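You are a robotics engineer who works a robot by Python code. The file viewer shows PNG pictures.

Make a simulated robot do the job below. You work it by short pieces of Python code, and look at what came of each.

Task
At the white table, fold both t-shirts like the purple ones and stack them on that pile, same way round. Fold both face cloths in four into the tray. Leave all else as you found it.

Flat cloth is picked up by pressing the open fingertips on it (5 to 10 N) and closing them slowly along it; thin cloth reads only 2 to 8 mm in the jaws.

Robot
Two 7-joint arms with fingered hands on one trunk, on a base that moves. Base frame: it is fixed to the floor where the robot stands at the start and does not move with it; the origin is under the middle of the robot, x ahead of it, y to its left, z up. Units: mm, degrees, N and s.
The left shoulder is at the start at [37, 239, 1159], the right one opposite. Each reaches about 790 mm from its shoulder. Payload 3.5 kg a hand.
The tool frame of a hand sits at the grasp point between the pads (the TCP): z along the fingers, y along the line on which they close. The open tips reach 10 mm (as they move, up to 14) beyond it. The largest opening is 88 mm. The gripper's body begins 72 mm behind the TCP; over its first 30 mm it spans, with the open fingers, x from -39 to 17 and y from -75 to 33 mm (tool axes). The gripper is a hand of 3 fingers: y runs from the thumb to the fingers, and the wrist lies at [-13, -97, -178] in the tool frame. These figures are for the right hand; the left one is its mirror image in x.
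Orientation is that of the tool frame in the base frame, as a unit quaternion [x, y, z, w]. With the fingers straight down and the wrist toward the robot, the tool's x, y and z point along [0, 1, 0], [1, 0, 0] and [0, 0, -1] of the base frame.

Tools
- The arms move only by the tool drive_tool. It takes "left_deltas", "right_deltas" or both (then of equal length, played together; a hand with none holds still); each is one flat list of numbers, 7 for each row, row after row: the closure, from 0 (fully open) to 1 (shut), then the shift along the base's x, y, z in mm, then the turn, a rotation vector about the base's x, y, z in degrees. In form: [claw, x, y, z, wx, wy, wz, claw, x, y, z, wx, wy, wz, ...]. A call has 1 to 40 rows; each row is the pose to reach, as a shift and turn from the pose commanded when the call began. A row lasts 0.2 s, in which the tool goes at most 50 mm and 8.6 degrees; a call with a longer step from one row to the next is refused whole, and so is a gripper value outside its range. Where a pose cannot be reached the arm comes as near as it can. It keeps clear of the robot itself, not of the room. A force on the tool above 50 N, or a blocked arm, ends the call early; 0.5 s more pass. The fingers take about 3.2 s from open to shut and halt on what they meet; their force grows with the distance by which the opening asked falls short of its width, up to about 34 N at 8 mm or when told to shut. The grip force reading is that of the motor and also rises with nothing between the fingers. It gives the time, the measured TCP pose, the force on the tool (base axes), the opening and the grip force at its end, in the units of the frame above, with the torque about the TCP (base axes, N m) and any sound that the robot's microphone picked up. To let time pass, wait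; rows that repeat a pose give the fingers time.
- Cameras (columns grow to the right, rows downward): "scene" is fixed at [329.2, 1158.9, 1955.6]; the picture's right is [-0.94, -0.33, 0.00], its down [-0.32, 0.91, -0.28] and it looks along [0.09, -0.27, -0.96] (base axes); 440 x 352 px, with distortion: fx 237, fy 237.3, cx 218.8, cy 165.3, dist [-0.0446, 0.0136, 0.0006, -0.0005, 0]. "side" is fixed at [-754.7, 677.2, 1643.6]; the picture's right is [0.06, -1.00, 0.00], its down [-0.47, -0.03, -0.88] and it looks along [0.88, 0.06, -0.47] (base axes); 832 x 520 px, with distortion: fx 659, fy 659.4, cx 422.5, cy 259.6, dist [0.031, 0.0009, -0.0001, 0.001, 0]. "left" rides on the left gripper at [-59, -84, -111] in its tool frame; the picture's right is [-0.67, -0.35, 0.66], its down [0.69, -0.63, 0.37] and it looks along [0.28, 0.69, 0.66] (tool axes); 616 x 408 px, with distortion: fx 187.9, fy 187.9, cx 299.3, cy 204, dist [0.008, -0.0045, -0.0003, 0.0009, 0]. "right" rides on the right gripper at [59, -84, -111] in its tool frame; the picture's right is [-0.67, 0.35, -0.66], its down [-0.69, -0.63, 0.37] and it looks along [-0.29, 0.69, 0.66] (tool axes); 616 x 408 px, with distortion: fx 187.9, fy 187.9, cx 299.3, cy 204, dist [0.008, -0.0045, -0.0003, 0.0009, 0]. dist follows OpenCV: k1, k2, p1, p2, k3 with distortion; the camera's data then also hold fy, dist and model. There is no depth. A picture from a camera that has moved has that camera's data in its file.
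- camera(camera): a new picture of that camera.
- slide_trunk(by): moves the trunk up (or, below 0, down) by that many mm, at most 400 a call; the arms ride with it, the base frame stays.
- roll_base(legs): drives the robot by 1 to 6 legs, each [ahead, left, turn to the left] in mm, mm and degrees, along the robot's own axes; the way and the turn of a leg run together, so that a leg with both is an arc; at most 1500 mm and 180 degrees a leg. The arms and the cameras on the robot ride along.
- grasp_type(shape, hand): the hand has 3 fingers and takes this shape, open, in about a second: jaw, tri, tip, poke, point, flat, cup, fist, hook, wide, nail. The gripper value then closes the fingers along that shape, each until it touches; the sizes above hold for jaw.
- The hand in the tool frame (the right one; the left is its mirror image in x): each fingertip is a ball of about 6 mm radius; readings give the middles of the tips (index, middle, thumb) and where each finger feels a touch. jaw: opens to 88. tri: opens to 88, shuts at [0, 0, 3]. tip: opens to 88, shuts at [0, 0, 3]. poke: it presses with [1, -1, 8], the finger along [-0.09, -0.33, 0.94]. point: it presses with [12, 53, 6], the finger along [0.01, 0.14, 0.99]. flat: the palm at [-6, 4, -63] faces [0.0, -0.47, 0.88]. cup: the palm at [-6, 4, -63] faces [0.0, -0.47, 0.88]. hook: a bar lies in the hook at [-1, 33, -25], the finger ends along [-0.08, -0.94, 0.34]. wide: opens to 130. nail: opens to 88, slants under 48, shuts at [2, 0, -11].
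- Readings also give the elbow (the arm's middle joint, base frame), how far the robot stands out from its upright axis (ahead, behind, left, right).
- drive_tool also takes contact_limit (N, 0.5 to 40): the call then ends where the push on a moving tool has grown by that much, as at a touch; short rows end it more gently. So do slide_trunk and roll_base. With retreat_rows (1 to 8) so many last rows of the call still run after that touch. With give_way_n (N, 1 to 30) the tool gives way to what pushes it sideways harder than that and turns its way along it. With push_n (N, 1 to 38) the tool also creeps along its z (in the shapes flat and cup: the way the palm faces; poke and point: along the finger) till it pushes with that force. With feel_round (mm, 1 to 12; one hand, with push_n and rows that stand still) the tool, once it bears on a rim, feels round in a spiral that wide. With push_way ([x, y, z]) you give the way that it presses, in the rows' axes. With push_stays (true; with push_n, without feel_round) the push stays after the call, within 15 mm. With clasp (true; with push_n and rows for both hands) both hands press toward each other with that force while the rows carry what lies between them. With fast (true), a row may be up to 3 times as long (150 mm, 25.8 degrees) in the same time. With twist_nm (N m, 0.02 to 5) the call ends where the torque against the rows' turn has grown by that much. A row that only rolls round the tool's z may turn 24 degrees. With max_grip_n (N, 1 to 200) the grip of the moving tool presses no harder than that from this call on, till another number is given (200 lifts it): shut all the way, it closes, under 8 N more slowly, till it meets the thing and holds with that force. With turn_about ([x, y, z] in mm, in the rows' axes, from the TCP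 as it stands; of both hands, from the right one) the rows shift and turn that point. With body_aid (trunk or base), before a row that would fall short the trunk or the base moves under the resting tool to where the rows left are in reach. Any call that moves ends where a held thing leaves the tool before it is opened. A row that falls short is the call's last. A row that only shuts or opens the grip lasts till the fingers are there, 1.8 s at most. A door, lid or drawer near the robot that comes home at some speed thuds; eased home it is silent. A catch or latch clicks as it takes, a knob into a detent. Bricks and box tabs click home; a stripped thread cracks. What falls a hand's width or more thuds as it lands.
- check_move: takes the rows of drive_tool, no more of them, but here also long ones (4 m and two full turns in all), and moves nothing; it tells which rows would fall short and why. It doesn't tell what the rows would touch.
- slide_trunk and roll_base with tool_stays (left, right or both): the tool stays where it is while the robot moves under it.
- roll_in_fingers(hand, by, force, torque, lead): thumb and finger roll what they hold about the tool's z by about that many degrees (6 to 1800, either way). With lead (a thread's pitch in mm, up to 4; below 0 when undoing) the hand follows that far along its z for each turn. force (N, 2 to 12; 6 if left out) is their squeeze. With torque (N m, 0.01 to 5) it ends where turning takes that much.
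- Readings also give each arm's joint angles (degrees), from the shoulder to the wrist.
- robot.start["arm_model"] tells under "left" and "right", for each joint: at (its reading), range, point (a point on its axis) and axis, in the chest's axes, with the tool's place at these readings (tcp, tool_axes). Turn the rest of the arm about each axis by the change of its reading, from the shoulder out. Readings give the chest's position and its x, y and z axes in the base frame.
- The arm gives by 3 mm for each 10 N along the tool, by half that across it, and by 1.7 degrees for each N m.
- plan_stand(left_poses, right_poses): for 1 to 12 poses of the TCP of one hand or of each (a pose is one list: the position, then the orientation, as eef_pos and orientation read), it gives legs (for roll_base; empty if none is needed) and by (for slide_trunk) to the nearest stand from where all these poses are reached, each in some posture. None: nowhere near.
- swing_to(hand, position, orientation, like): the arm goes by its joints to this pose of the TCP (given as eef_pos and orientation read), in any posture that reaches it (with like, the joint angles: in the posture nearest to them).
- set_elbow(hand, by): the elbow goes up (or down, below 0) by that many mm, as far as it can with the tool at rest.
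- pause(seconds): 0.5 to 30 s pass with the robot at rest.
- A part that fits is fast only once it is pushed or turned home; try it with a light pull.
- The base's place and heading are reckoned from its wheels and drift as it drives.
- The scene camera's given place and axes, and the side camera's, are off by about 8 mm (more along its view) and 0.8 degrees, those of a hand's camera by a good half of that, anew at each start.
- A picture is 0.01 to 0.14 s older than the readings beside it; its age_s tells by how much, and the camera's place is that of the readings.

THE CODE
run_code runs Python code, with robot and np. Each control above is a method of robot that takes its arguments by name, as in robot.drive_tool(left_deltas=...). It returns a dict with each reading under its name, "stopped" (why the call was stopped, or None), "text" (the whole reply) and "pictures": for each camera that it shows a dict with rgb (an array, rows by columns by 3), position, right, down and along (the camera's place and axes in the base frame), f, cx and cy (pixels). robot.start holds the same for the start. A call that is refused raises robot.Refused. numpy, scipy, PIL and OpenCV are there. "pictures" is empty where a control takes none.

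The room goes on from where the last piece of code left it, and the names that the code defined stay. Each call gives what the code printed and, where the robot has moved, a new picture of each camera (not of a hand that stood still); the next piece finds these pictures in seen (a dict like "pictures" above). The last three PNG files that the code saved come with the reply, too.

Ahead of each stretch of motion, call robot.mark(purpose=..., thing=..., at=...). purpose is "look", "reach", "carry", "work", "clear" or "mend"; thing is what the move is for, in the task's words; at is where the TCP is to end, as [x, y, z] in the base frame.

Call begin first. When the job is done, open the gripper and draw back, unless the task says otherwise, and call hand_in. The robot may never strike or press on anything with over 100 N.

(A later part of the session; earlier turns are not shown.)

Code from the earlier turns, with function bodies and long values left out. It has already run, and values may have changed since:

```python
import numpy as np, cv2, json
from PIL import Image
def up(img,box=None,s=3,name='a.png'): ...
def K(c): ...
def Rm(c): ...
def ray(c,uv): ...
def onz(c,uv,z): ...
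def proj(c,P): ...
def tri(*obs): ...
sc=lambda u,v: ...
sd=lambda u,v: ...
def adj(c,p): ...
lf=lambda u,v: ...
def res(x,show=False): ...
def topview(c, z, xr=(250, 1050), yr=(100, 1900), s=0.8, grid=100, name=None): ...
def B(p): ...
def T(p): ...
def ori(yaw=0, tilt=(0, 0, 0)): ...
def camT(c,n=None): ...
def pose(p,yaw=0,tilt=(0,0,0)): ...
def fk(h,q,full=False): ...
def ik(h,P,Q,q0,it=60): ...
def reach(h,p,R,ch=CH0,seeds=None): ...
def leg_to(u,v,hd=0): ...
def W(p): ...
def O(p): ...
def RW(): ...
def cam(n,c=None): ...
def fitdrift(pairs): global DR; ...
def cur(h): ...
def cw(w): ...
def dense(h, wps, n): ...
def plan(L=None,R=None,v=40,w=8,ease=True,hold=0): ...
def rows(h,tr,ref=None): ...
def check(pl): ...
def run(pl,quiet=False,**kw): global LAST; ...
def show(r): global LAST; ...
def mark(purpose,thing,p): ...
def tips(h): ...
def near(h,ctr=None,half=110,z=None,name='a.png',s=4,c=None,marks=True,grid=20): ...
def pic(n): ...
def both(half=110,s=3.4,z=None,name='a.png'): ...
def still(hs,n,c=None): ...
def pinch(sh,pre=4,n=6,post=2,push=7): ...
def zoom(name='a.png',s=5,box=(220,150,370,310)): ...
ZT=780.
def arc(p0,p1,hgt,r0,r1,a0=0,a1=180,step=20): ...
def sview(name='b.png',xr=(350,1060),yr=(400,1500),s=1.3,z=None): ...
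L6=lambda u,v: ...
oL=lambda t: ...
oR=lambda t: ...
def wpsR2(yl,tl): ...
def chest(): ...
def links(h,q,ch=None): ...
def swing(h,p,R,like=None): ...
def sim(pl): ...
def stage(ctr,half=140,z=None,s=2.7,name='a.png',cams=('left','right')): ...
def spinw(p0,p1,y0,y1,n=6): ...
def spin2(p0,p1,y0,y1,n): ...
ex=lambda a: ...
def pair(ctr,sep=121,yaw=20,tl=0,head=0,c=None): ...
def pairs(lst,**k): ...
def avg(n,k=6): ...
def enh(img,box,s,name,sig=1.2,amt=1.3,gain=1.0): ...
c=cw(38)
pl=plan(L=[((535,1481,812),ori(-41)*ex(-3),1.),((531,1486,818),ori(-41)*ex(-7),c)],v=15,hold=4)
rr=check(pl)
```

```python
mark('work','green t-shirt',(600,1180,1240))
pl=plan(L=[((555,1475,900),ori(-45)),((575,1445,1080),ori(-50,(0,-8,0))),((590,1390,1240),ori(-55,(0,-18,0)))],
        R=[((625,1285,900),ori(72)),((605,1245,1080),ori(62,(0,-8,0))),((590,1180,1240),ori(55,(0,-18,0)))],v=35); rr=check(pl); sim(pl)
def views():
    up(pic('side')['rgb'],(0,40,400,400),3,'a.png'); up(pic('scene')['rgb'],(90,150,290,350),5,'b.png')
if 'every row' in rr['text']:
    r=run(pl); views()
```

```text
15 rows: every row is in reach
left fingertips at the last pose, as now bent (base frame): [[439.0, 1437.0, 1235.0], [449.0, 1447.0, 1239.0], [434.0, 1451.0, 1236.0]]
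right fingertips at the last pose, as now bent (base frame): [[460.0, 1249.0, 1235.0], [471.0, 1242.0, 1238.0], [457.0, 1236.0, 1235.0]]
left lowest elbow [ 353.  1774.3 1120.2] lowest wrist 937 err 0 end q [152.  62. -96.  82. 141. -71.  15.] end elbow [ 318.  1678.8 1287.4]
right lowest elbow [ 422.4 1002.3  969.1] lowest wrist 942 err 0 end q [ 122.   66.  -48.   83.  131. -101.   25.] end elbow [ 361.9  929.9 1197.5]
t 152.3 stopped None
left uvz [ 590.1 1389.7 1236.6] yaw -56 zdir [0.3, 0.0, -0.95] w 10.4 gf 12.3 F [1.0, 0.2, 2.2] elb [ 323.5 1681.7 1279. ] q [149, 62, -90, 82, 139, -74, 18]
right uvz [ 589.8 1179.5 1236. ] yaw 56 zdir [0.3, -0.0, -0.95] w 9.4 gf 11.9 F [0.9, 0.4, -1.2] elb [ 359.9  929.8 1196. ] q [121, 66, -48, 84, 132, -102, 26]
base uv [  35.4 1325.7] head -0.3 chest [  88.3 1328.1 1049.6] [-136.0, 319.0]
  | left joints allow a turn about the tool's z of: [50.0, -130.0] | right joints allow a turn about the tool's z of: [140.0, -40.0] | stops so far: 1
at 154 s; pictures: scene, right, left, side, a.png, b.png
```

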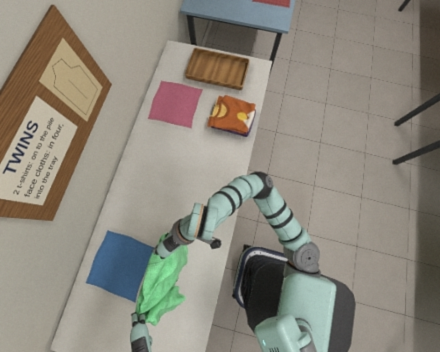

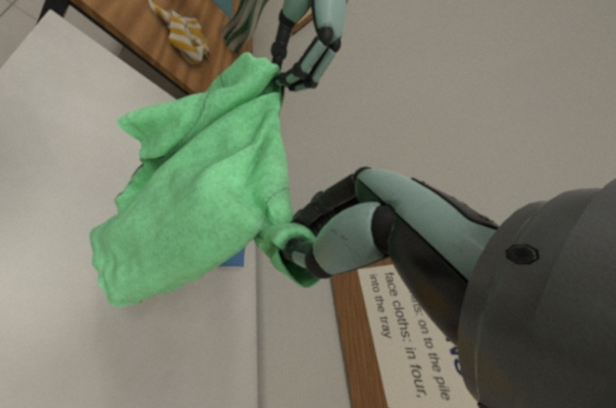

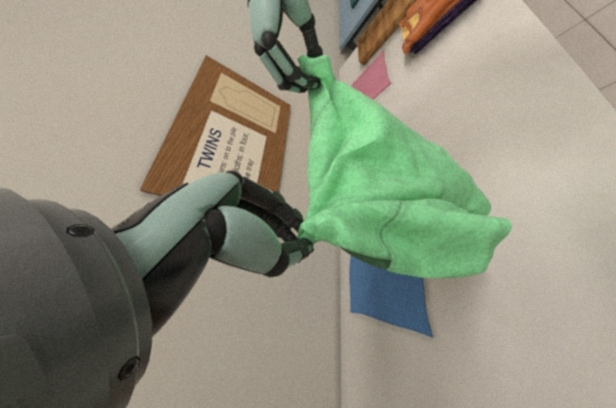

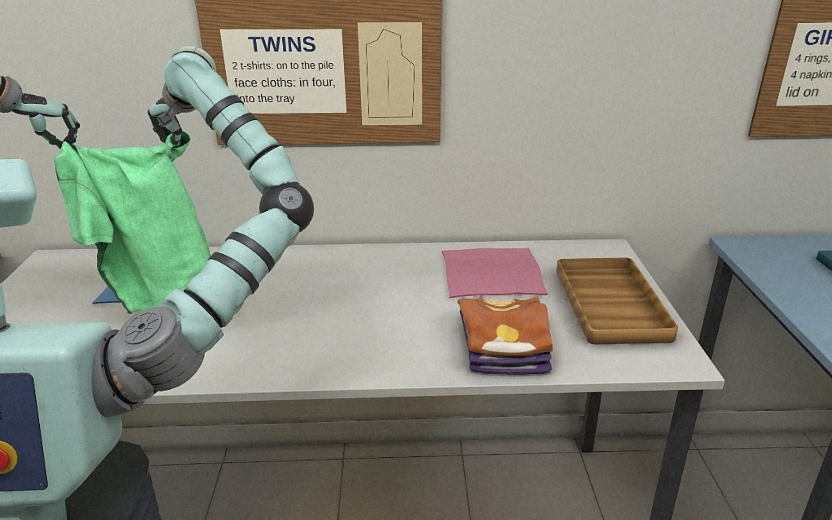

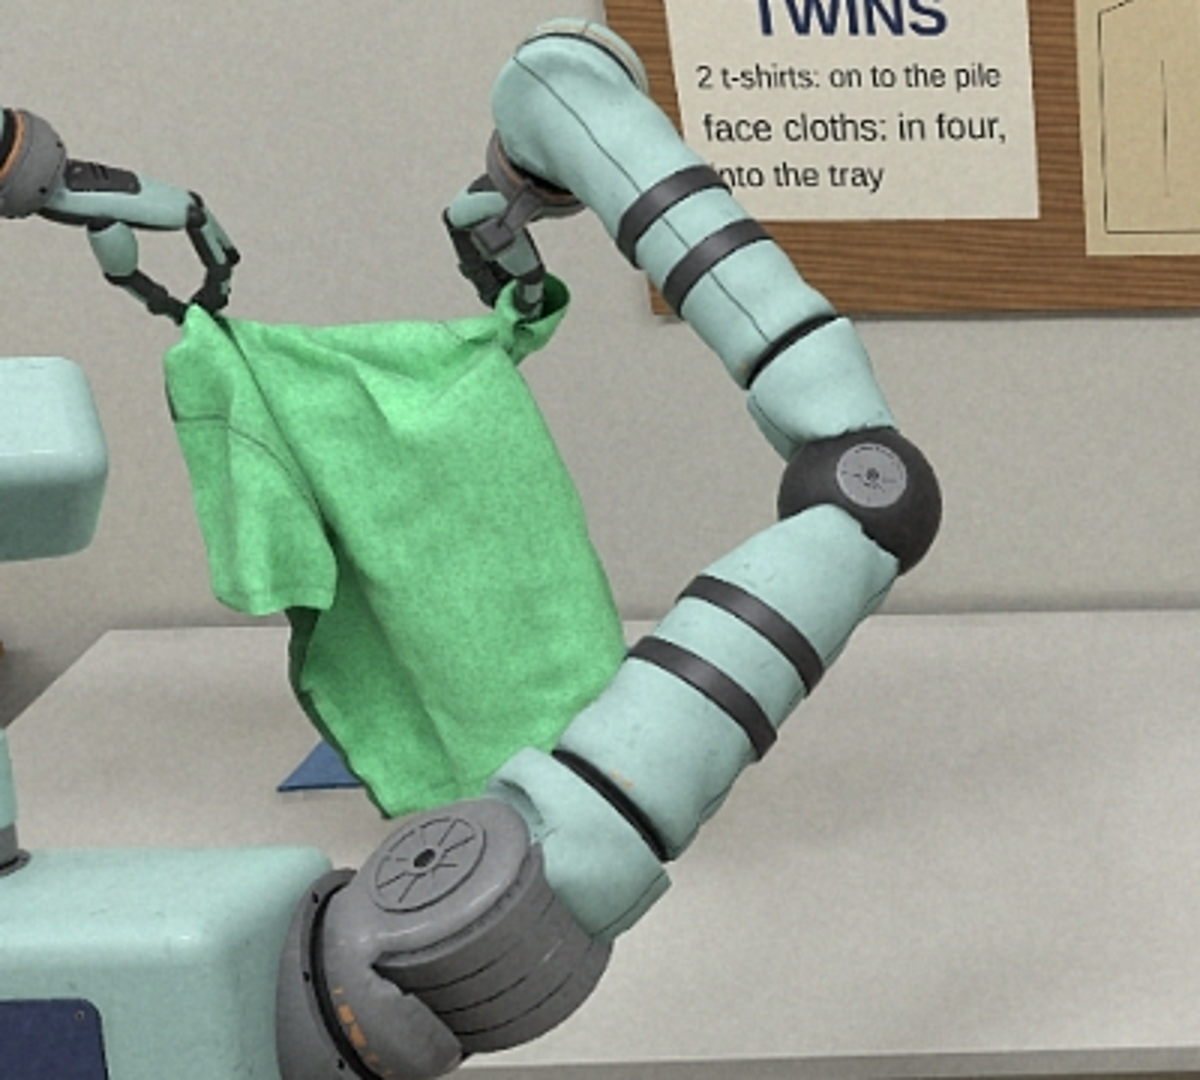

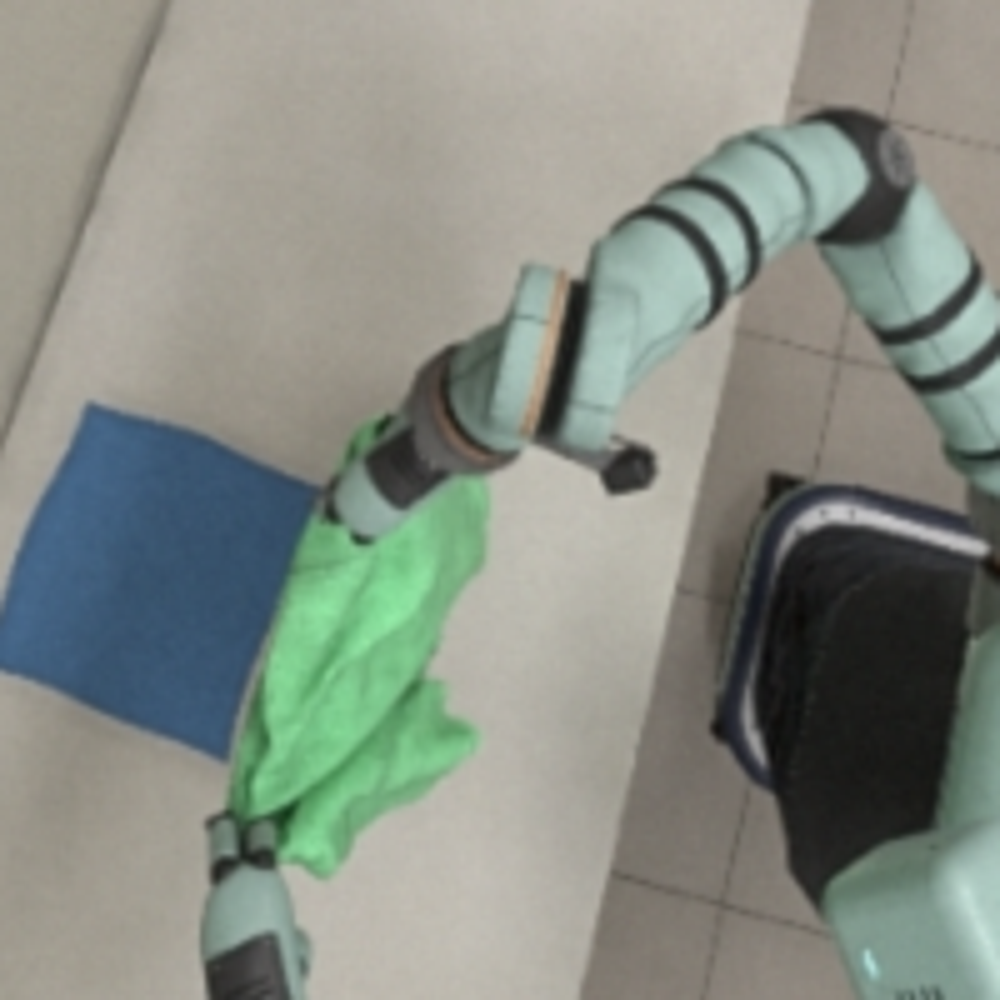

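```python
mark('work','green t-shirt',(570,1085,1170))
pl=plan(L=[((570,1335,1265),ori(-55,(0,-18,0)))],R=[((570,1085,1170),ori(60,(0,-14,0)))],v=25); rr=check(pl); sim(pl)
if 'every row' in rr['text']:
    r=run(pl); views()
    Image.fromarray(np.hstack([np.array(up(pic('left')['rgb'],(220,20,560,330),2.2,'tmp.jpg')),np.array(up(pic('right')['rgb'],(50,20,390,330),2.2,'tmp.jpg'))])).save('c.png')
```

```text
6 rows: every row is in reach
left fingertips at the last pose, as now bent (base frame): [[425.0, 1380.0, 1264.0], [436.0, 1390.0, 1267.0], [419.0, 1394.0, 1264.0]]
right fingertips at the last pose, as now bent (base frame): [[451.0, 1153.0, 1169.0], [462.0, 1147.0, 1171.0], [449.0, 1139.0, 1170.0]]
left lowest elbow [ 327.9 1677.1 1280. ] lowest wrist 1359 err 0 end q [153.  55. -90.  77. 140. -76.  23.] end elbow [ 326.7 1638.2 1299.4]
right lowest elbow [ 316.8  858.5 1149.7] lowest wrist 1295 err 0 end q [105.  81. -41.  92. 142. -99.  12.] end elbow [ 316.8  858.5 1149.7]
t 155.5 stopped None
left uvz [ 570.3 1333.6 1264.9] yaw -56 zdir [0.3, -0.0, -0.95] w 10.4 gf 12.2 F [1.4, -1.3, 0.7] elb [ 330.8 1639.6 1295. ] q [151, 54, -86, 76, 138, -78, 25]
right uvz [ 569.4 1085.3 1170.5] yaw 61 zdir [0.25, 0.0, -0.97] w 9.4 gf 12.1 F [2.4, 4.1, 0.5] elb [ 311.7  859.8 1152. ] q [104, 82, -41, 92, 142, -99, 12]
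base uv [  35.4 1325.7] head -0.3 chest [  87.4 1327.5 1050.8] [-136.0, 319.0]
  | left joints allow a turn about the tool's z of: [60.0, -120.0] | right joints allow a turn about the tool's z of: [150.0, -30.0] | stops so far: 1
at 158 s; pictures: scene, right, left, side, a.png, b.png, c.png
```

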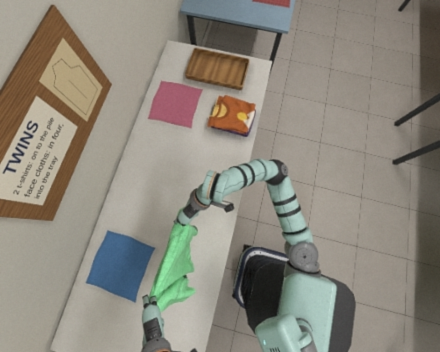

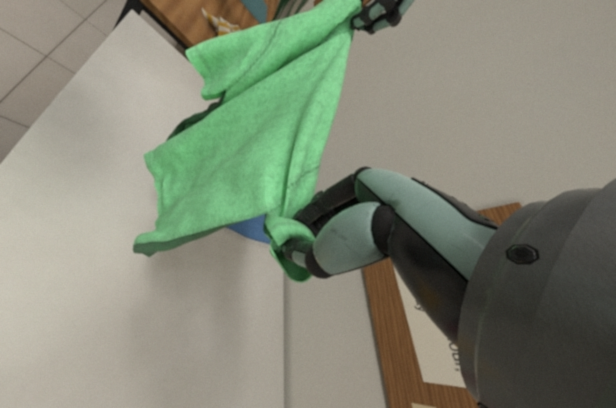

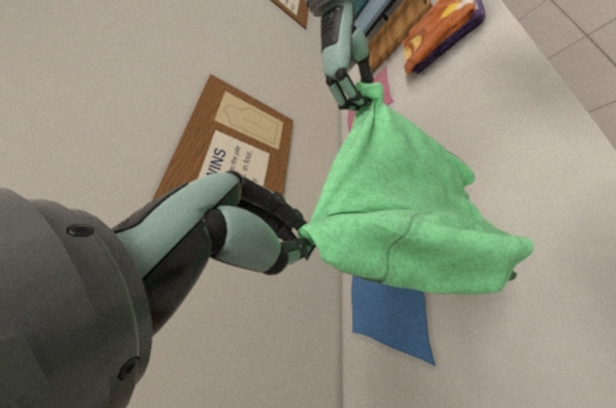

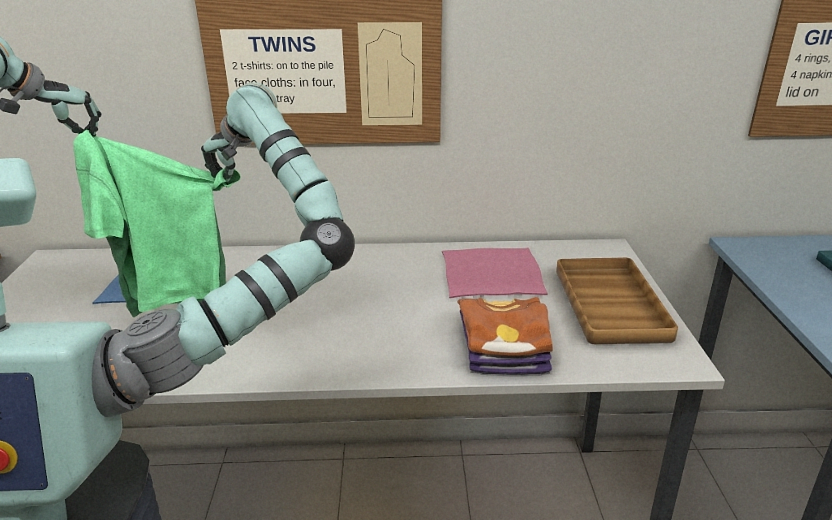

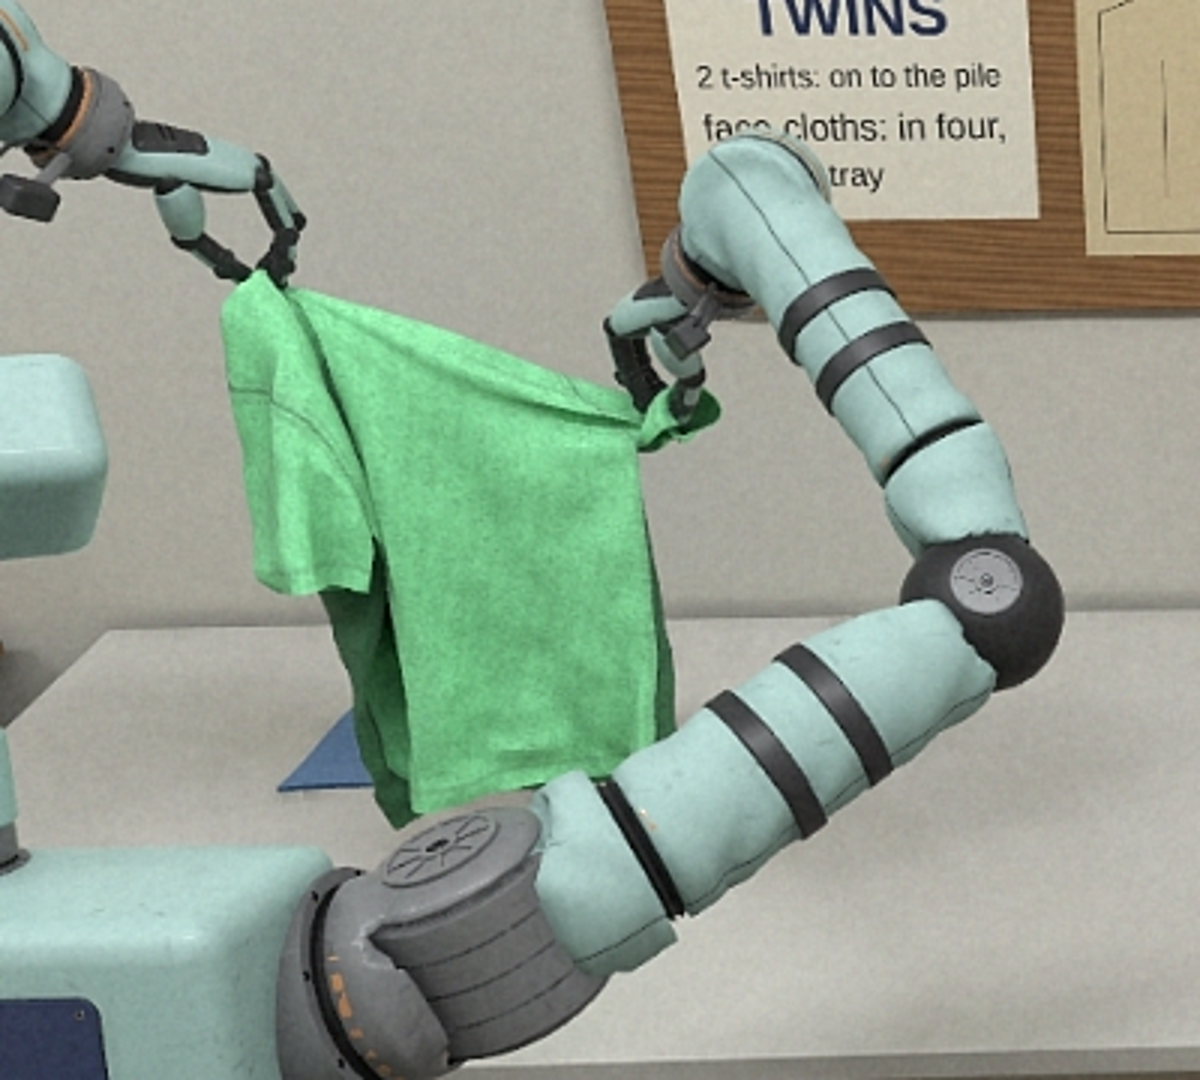

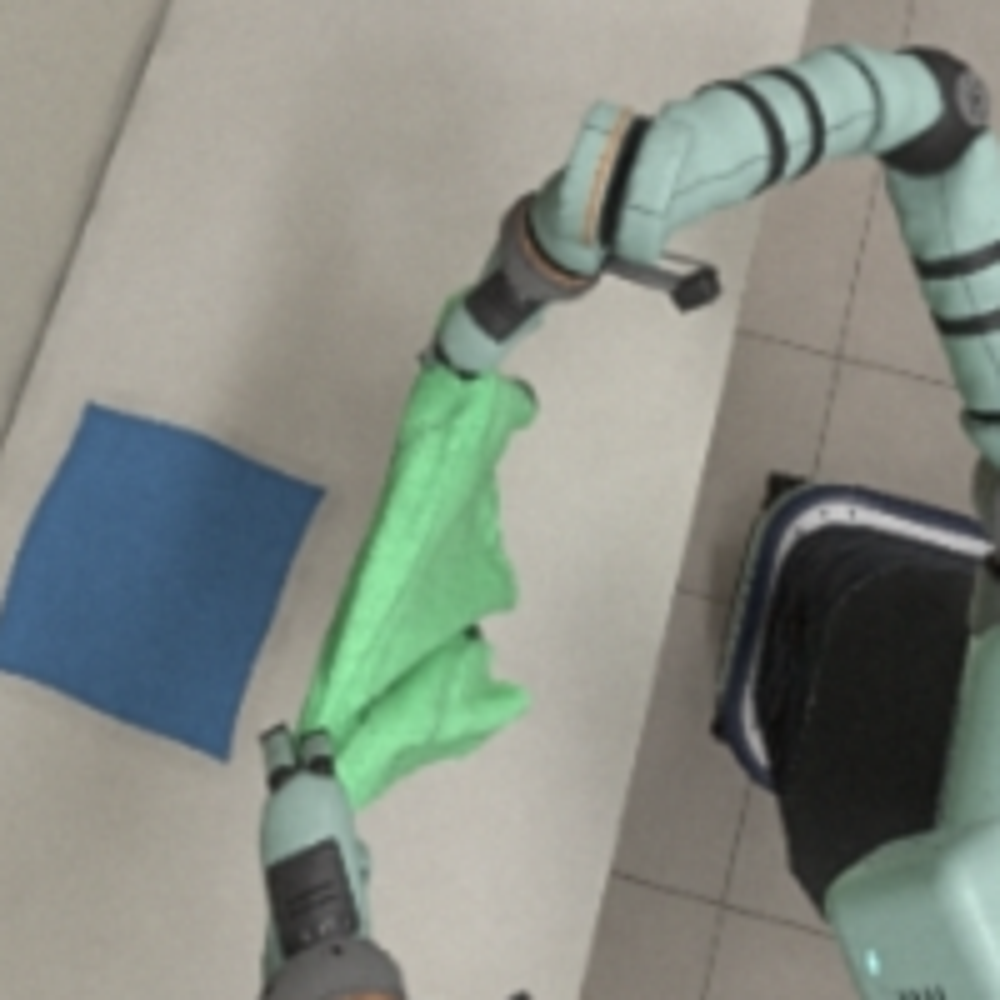

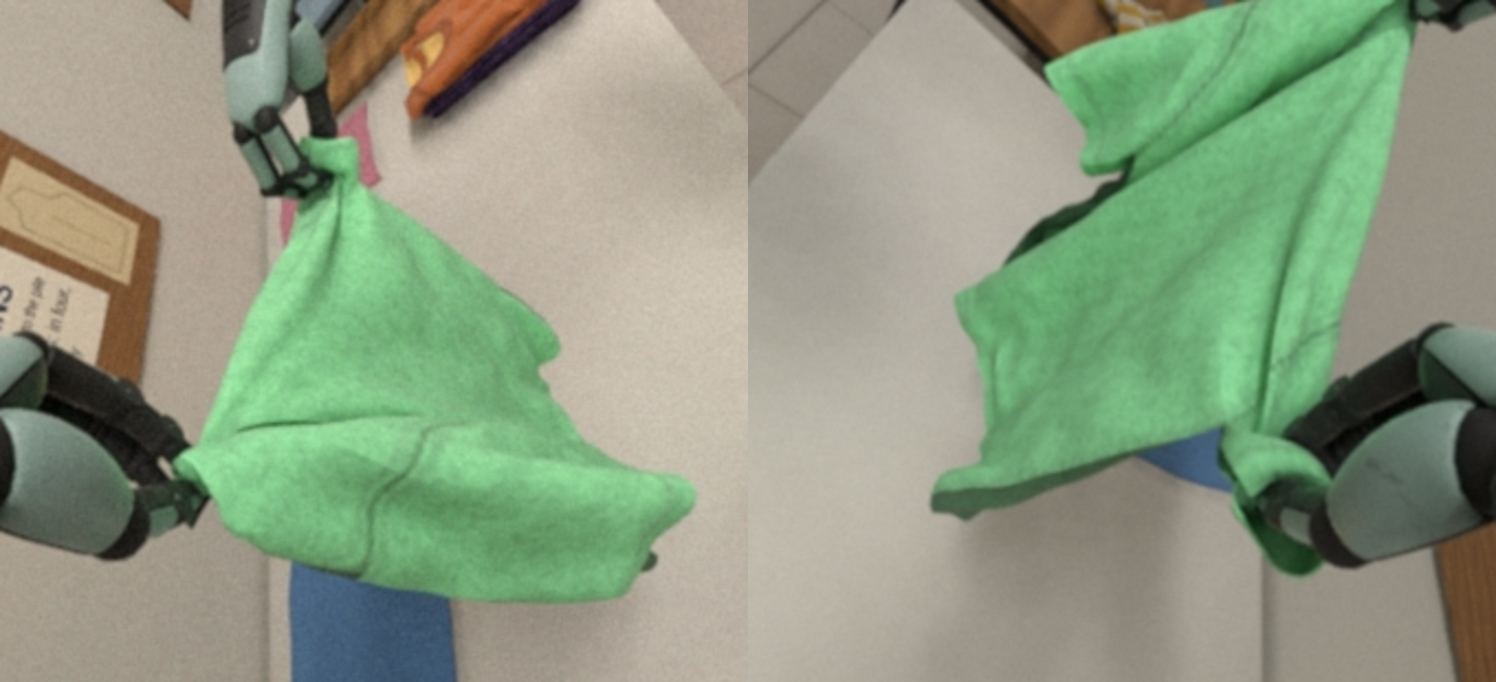

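```python
mark('carry','green t-shirt',(425,745,1140))
r=robot.roll_base(legs=[leg_to(128,945)]); show(r)
if not r['stopped']:
    pl=plan(L=[((560,990,1265),ori(-55,(0,-12,0))),((425,1000,1240),ori(-55,(0,-5,0)))],R=[((560,740,1170),ori(62,(0,-8,0))),((425,750,1143),ori(65,(0,0,0)))],v=30); rr=check(pl); sim(pl)
    pl2=plan(L=[((425,1000,1240),ori(-55,(0,-5,0))),((520,1000,1135),None),((640,1000,1005),ori(-50,(0,-8,0))),((755,1000,885),ori(-48,(0,-10,0))),((845,1000,806),ori(-45,(0,-12,0)))],
             R=[((425,750,1143),ori(65)),((520,750,1035),None),((640,750,900),ori(68)),((735,750,822),ori(68)),((752,750,806),ori(68))],v=30); check(pl2); sim(pl2)
```

```text
t 160.5 stopped None
left uvz [ 667.   946.4 1265.1] yaw -57 zdir [0.3, -0.01, -0.95] w 6.6 gf 12.4 F [1.5, -0.8, -0.3] elb [ 431.3 1256.9 1295. ] q [151, 54, -86, 76, 138, -79, 25]
right uvz [ 663.6  698.4 1170.1] yaw 60 zdir [0.25, 0.0, -0.97] w 9.4 gf 12.2 F [1.4, 4.0, 0.7] elb [ 402.1  477.2 1152. ] q [105, 82, -41, 92, 142, -99, 12]
base uv [131.4 951.4] head -1.2 chest [ 184.7  946.9 1050.8] [-136.0, 319.0]
  | stops so far: 1
10 rows: right hand would fall short: row 8, 9, 10 (row 8: joint 5 at its end (1 is at the shoulder); short by 8.0 mm and 1.0 degrees; another posture of the arm reaches the last pose; with body_aid the robot looks for a place from which the rows are in reach)
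left fingertips at the last pose, as now bent (base frame): [[318.0, 1033.0, 1237.0], [328.0, 1045.0, 1240.0], [315.0, 1047.0, 1240.0]]
right fingertips at the last pose, as now bent (base frame): [[344.0, 805.0, 1142.0], [356.0, 800.0, 1142.0], [343.0, 792.0, 1144.0]]
left lowest elbow [ 429.3 1263.9 1295.4] lowest wrist 1371 err 0 end q [168.  76. -82. 114. 160. -89.  56.] end elbow [ 338.2 1350.3 1301.4]
right lowest elbow [ 370.8  447.  1131.8] lowest wrist 1266 err 21 end q [168. 107. -98. 134. 162. -86.  28.] end elbow [ 266.9  434.4 1183.4]
30 rows: right hand would fall short: row 8, 9, 10 (row 8: joint 5 at its end (1 is at the shoulder); short by 18.0 mm and 2.0 degrees; another posture of the arm reaches the last pose; with body_aid the robot looks for a place from which the rows are in reach)
left fingertips at the last pose, as now bent (base frame): [[738.0, 1081.0, 804.0], [745.0, 1094.0, 807.0], [732.0, 1094.0, 806.0]]
right fingertips at the last pose, as now bent (base frame): [[668.0, 842.0, 805.0], [680.0, 838.0, 805.0], [668.0, 828.0, 807.0]]
left lowest elbow [ 543.  1252.1 1064.1] lowest wrist 929 err 0 end q [102.  42. -97.  69.  92. -28.  19.] end elbow [ 543.  1252.1 1064.1]
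right lowest elbow [ 489.6  541.2 1097.9] lowest wrist 940 err 38 end q [ 105.   61. -106.   77.  154.  -45.  -47.] end elbow [ 489.6  541.2 1097.9]
at 161 s; pictures: scene, right, left, side
```

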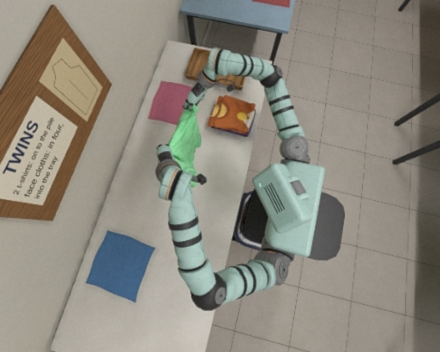

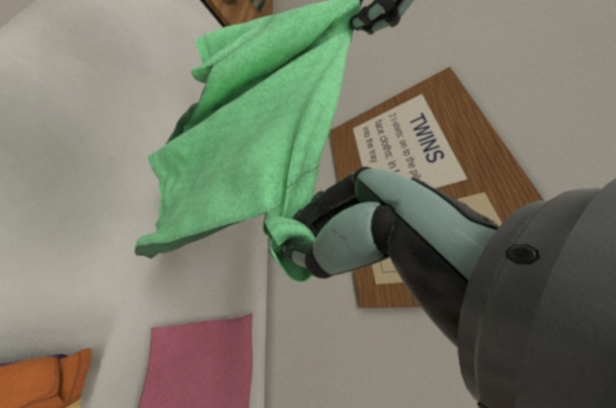

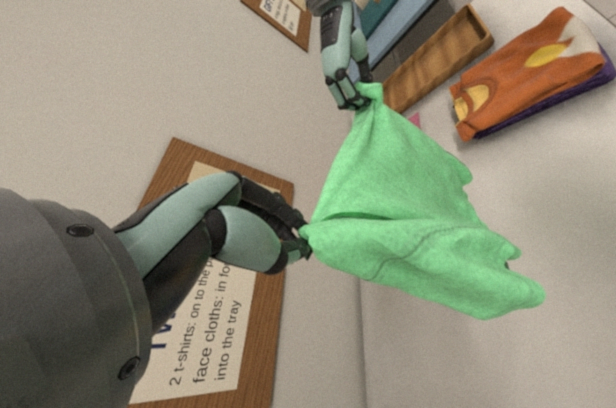

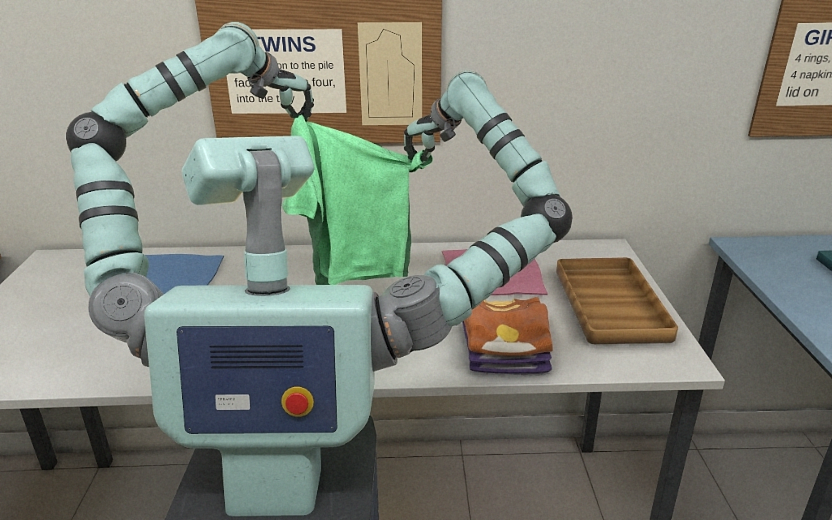

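```python
done=False
for u0,yr,tr in[(435,55,-10),(435,45,-10),(445,50,-5),(455,55,-10),(470,55,-10)]:
    pl2=plan(L=[((560,990,1265),ori(-55,(0,-12,0))),((u0,1000,1243),ori(-55,(0,-8,0))),((u0+85,1000,1140),None),((u0+205,1000,1010),ori(-50,(0,-8,0))),((u0+315,1000,890),ori(-48,(0,-10,0))),((850,1000,806),ori(-45,(0,-12,0)))],
             R=[((560,740,1170),ori(58,(0,-12,0))),((u0,750,1146),ori(yr,(0,tr,0))),((u0+85,750,1040),None),((u0+205,750,905),ori(62)),((735,750,826),ori(68)),((757,750,806),ori(68))],v=30); rr=check(pl2); sim(pl2)
    if 'every row' in rr['text']: done=True; break
print(u0,yr,tr)
if done:
    mark('carry','green t-shirt',(757,750,806))
    r=run(pl2); sview(xr=(350,1060),yr=(500,1400),s=1.5); stage((650,930),half=300,z=ZT+8,s=1.25)
```

```text
30 rows: every row is in reach
left fingertips at the last pose, as now bent (base frame): [[743.0, 1082.0, 804.0], [750.0, 1095.0, 807.0], [737.0, 1095.0, 806.0]]
right fingertips at the last pose, as now bent (base frame): [[673.0, 843.0, 805.0], [685.0, 838.0, 805.0], [673.0, 829.0, 807.0]]
left lowest elbow [ 544.  1248.1 1062.7] lowest wrist 929 err 0 end q [102.  41. -97.  67.  94. -28.  16.] end elbow [ 544.  1248.1 1062.7]
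right lowest elbow [ 476.6  525.8 1001.7] lowest wrist 940 err 0 end q [ 78.  57. -60.  75. 124. -68. -24.] end elbow [ 476.6  525.8 1001.7]
435 55 -10
t 169.0 stopped None
left uvz [ 849.2 1001.3  806. ] yaw -46 zdir [0.2, -0.0, -0.98] w 6.3 gf 11.9 F [0.0, -2.7, 1.0] elb [ 534.9 1265.2 1012. ] q [90, 41, -73, 68, 84, -44, 16]
right uvz [757.2 752.3 806.2] yaw 68 zdir [0.0, -0.0, -1.0] w 9.2 gf 12.4 F [1.6, 4.9, 0.1] elb [ 472.2  527.6 1002. ] q [78, 58, -58, 77, 123, -69, -23]
base uv [131.3 951.6] head -1.2 chest [ 185.7  948.5 1050.5] [-136.0, 319.0]
  | left joints allow a turn about the tool's z of: [40.0, -110.0] | right joints allow a turn about the tool's z of: [140.0, -60.0] | stops so far: 1
at 169 s; pictures: scene, right, left, side, b.png, a.png
```

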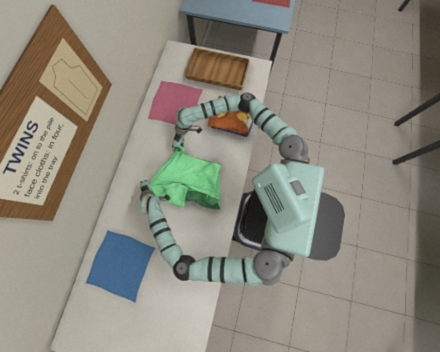

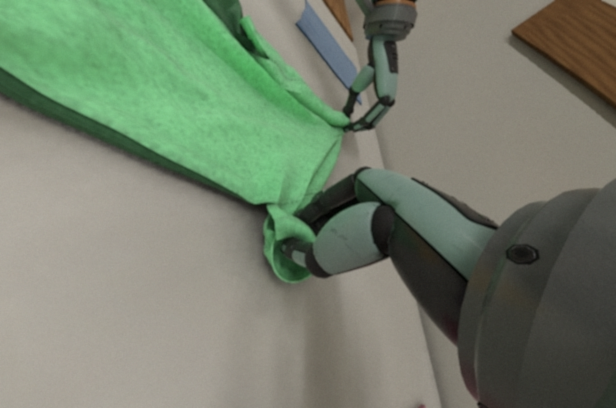

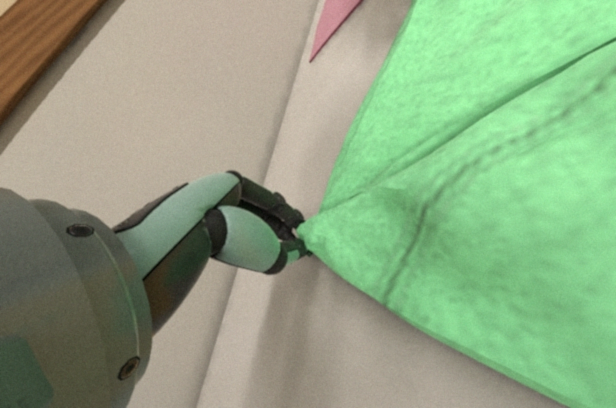

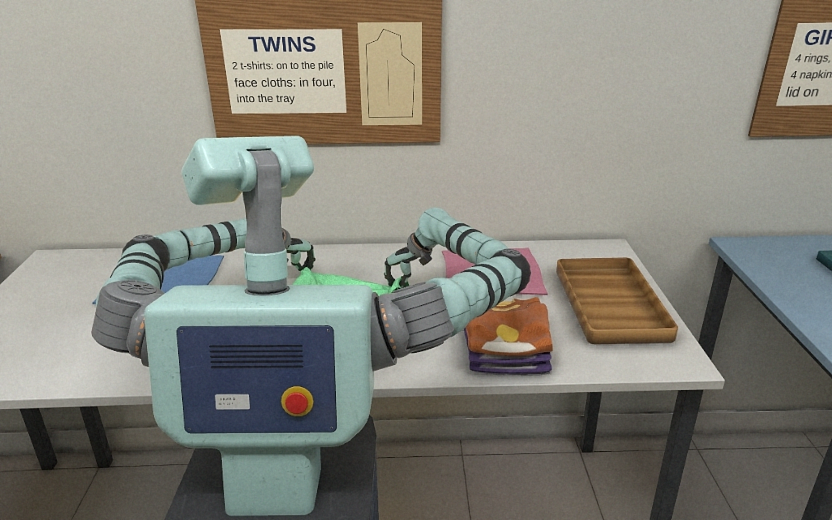

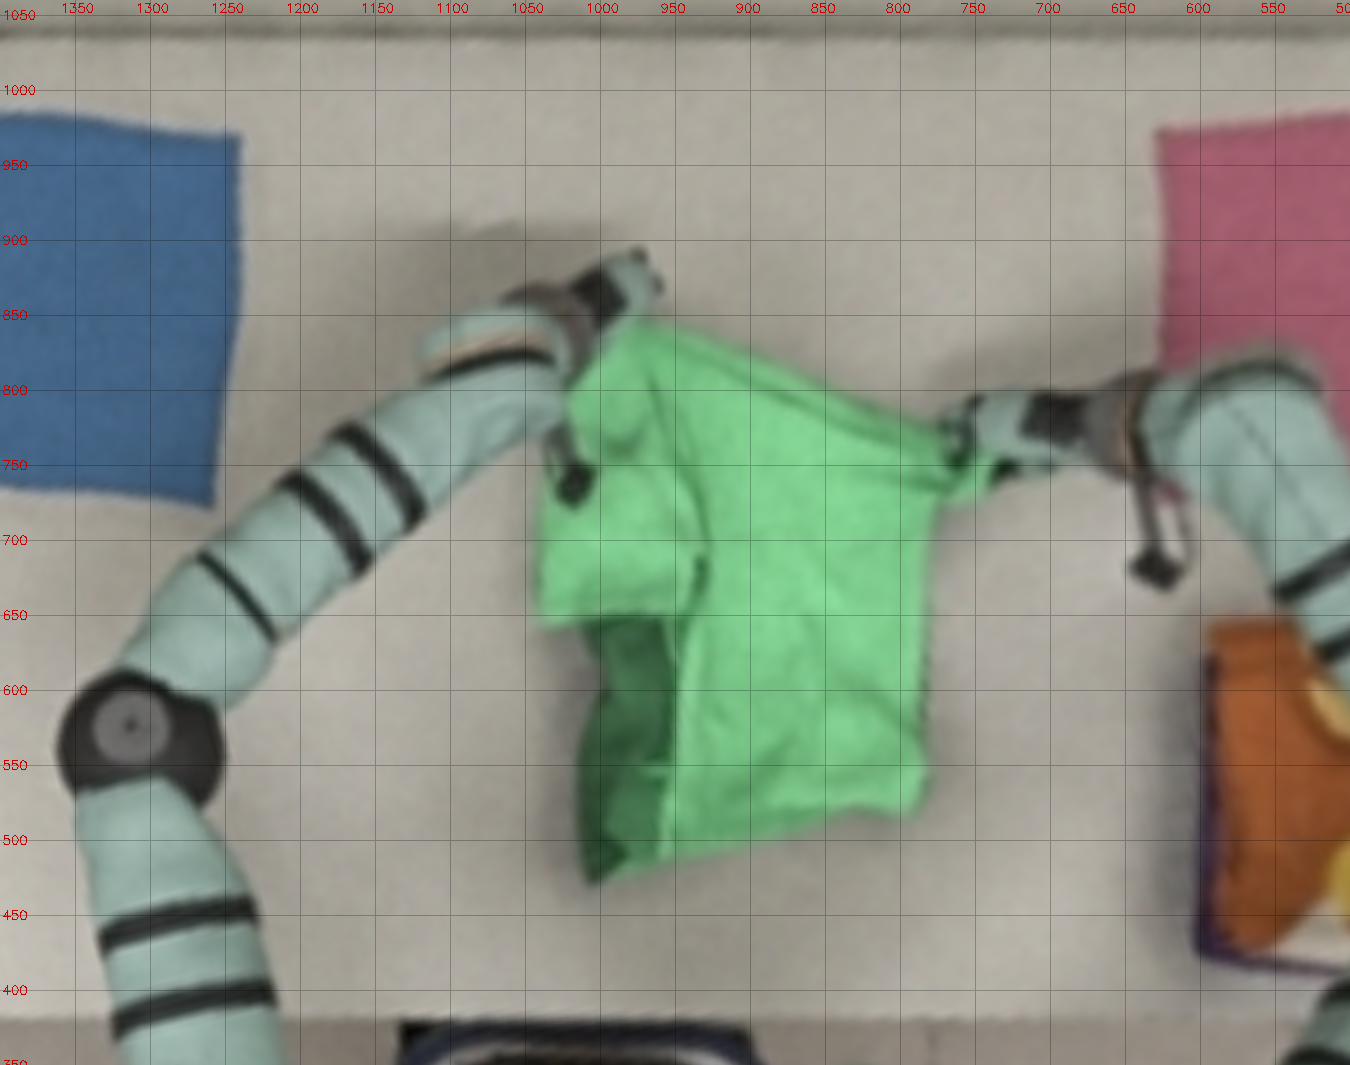

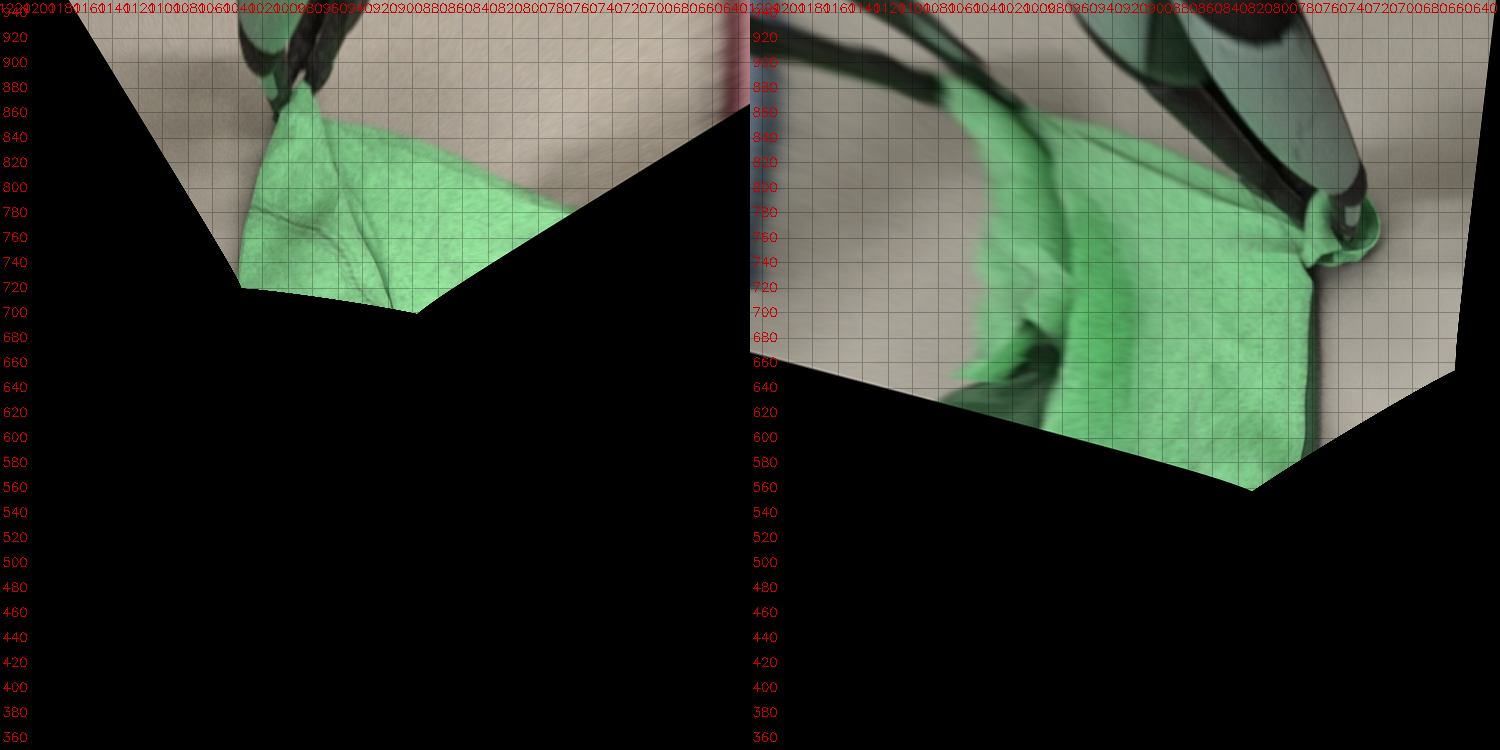

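```python
c=cw(30)
mark('reach','green t-shirt',(680,1030,850))
run(plan(L=[((850,1002,808),None,c)],v=25,ease=False,hold=3),quiet=True)
pl=plan(L=[((845,1010,850),ori(-50,(0,-8,0))),((760,1035,875),ori(-68)),((680,1030,860),ori(-80))],v=35); rr=check(pl); sim(pl)
if 'every row' in rr['text']:
    r=run(pl); near('left',c=avg('left',1) if 0 else pic('left'),z=ZT+12,half=200,s=2.6); sview(xr=(350,1060),yr=(500,1400),s=1.5)
```

```text
8 rows: every row is in reach
left fingertips at the last pose, as now bent (base frame): [[568.0, 1079.0, 858.0], [581.0, 1083.0, 858.0], [561.0, 1121.0, 858.0]]
left lowest elbow [ 538.8 1263.5 1019.5] lowest wrist 948 err 0 end q [ 86.  60. -65.  98. 121. -66.  -9.] end elbow [ 497.5 1353.3 1039. ]
t 172.5 stopped None
left uvz [ 679.7 1030.1  860.7] yaw -80 zdir [0.0, -0.01, -1.0] w 29.2 gf 0.1 F [0.0, 0.5, 1.8] elb [ 493.8 1355.4 1039. ] q [86, 60, -64, 98, 121, -66, -8]
right uvz [757.  752.2 806.1] yaw 68 zdir [0.0, -0.0, -1.0] w 9.2 gf 11.7 F [0.7, 1.6, -0.6] elb [ 472.2  527.6 1006. ] q [78, 58, -60, 76, 124, -68, -24]
base uv [131.3 951.6] head -1.2 chest [ 184.9  948.9 1051.5] [-136.0, 319.0]
  | left joints allow a turn about the tool's z of: [70.0, -170.0] | stops so far: 1
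at 173 s; pictures: scene, left, side, a.png, b.png
```

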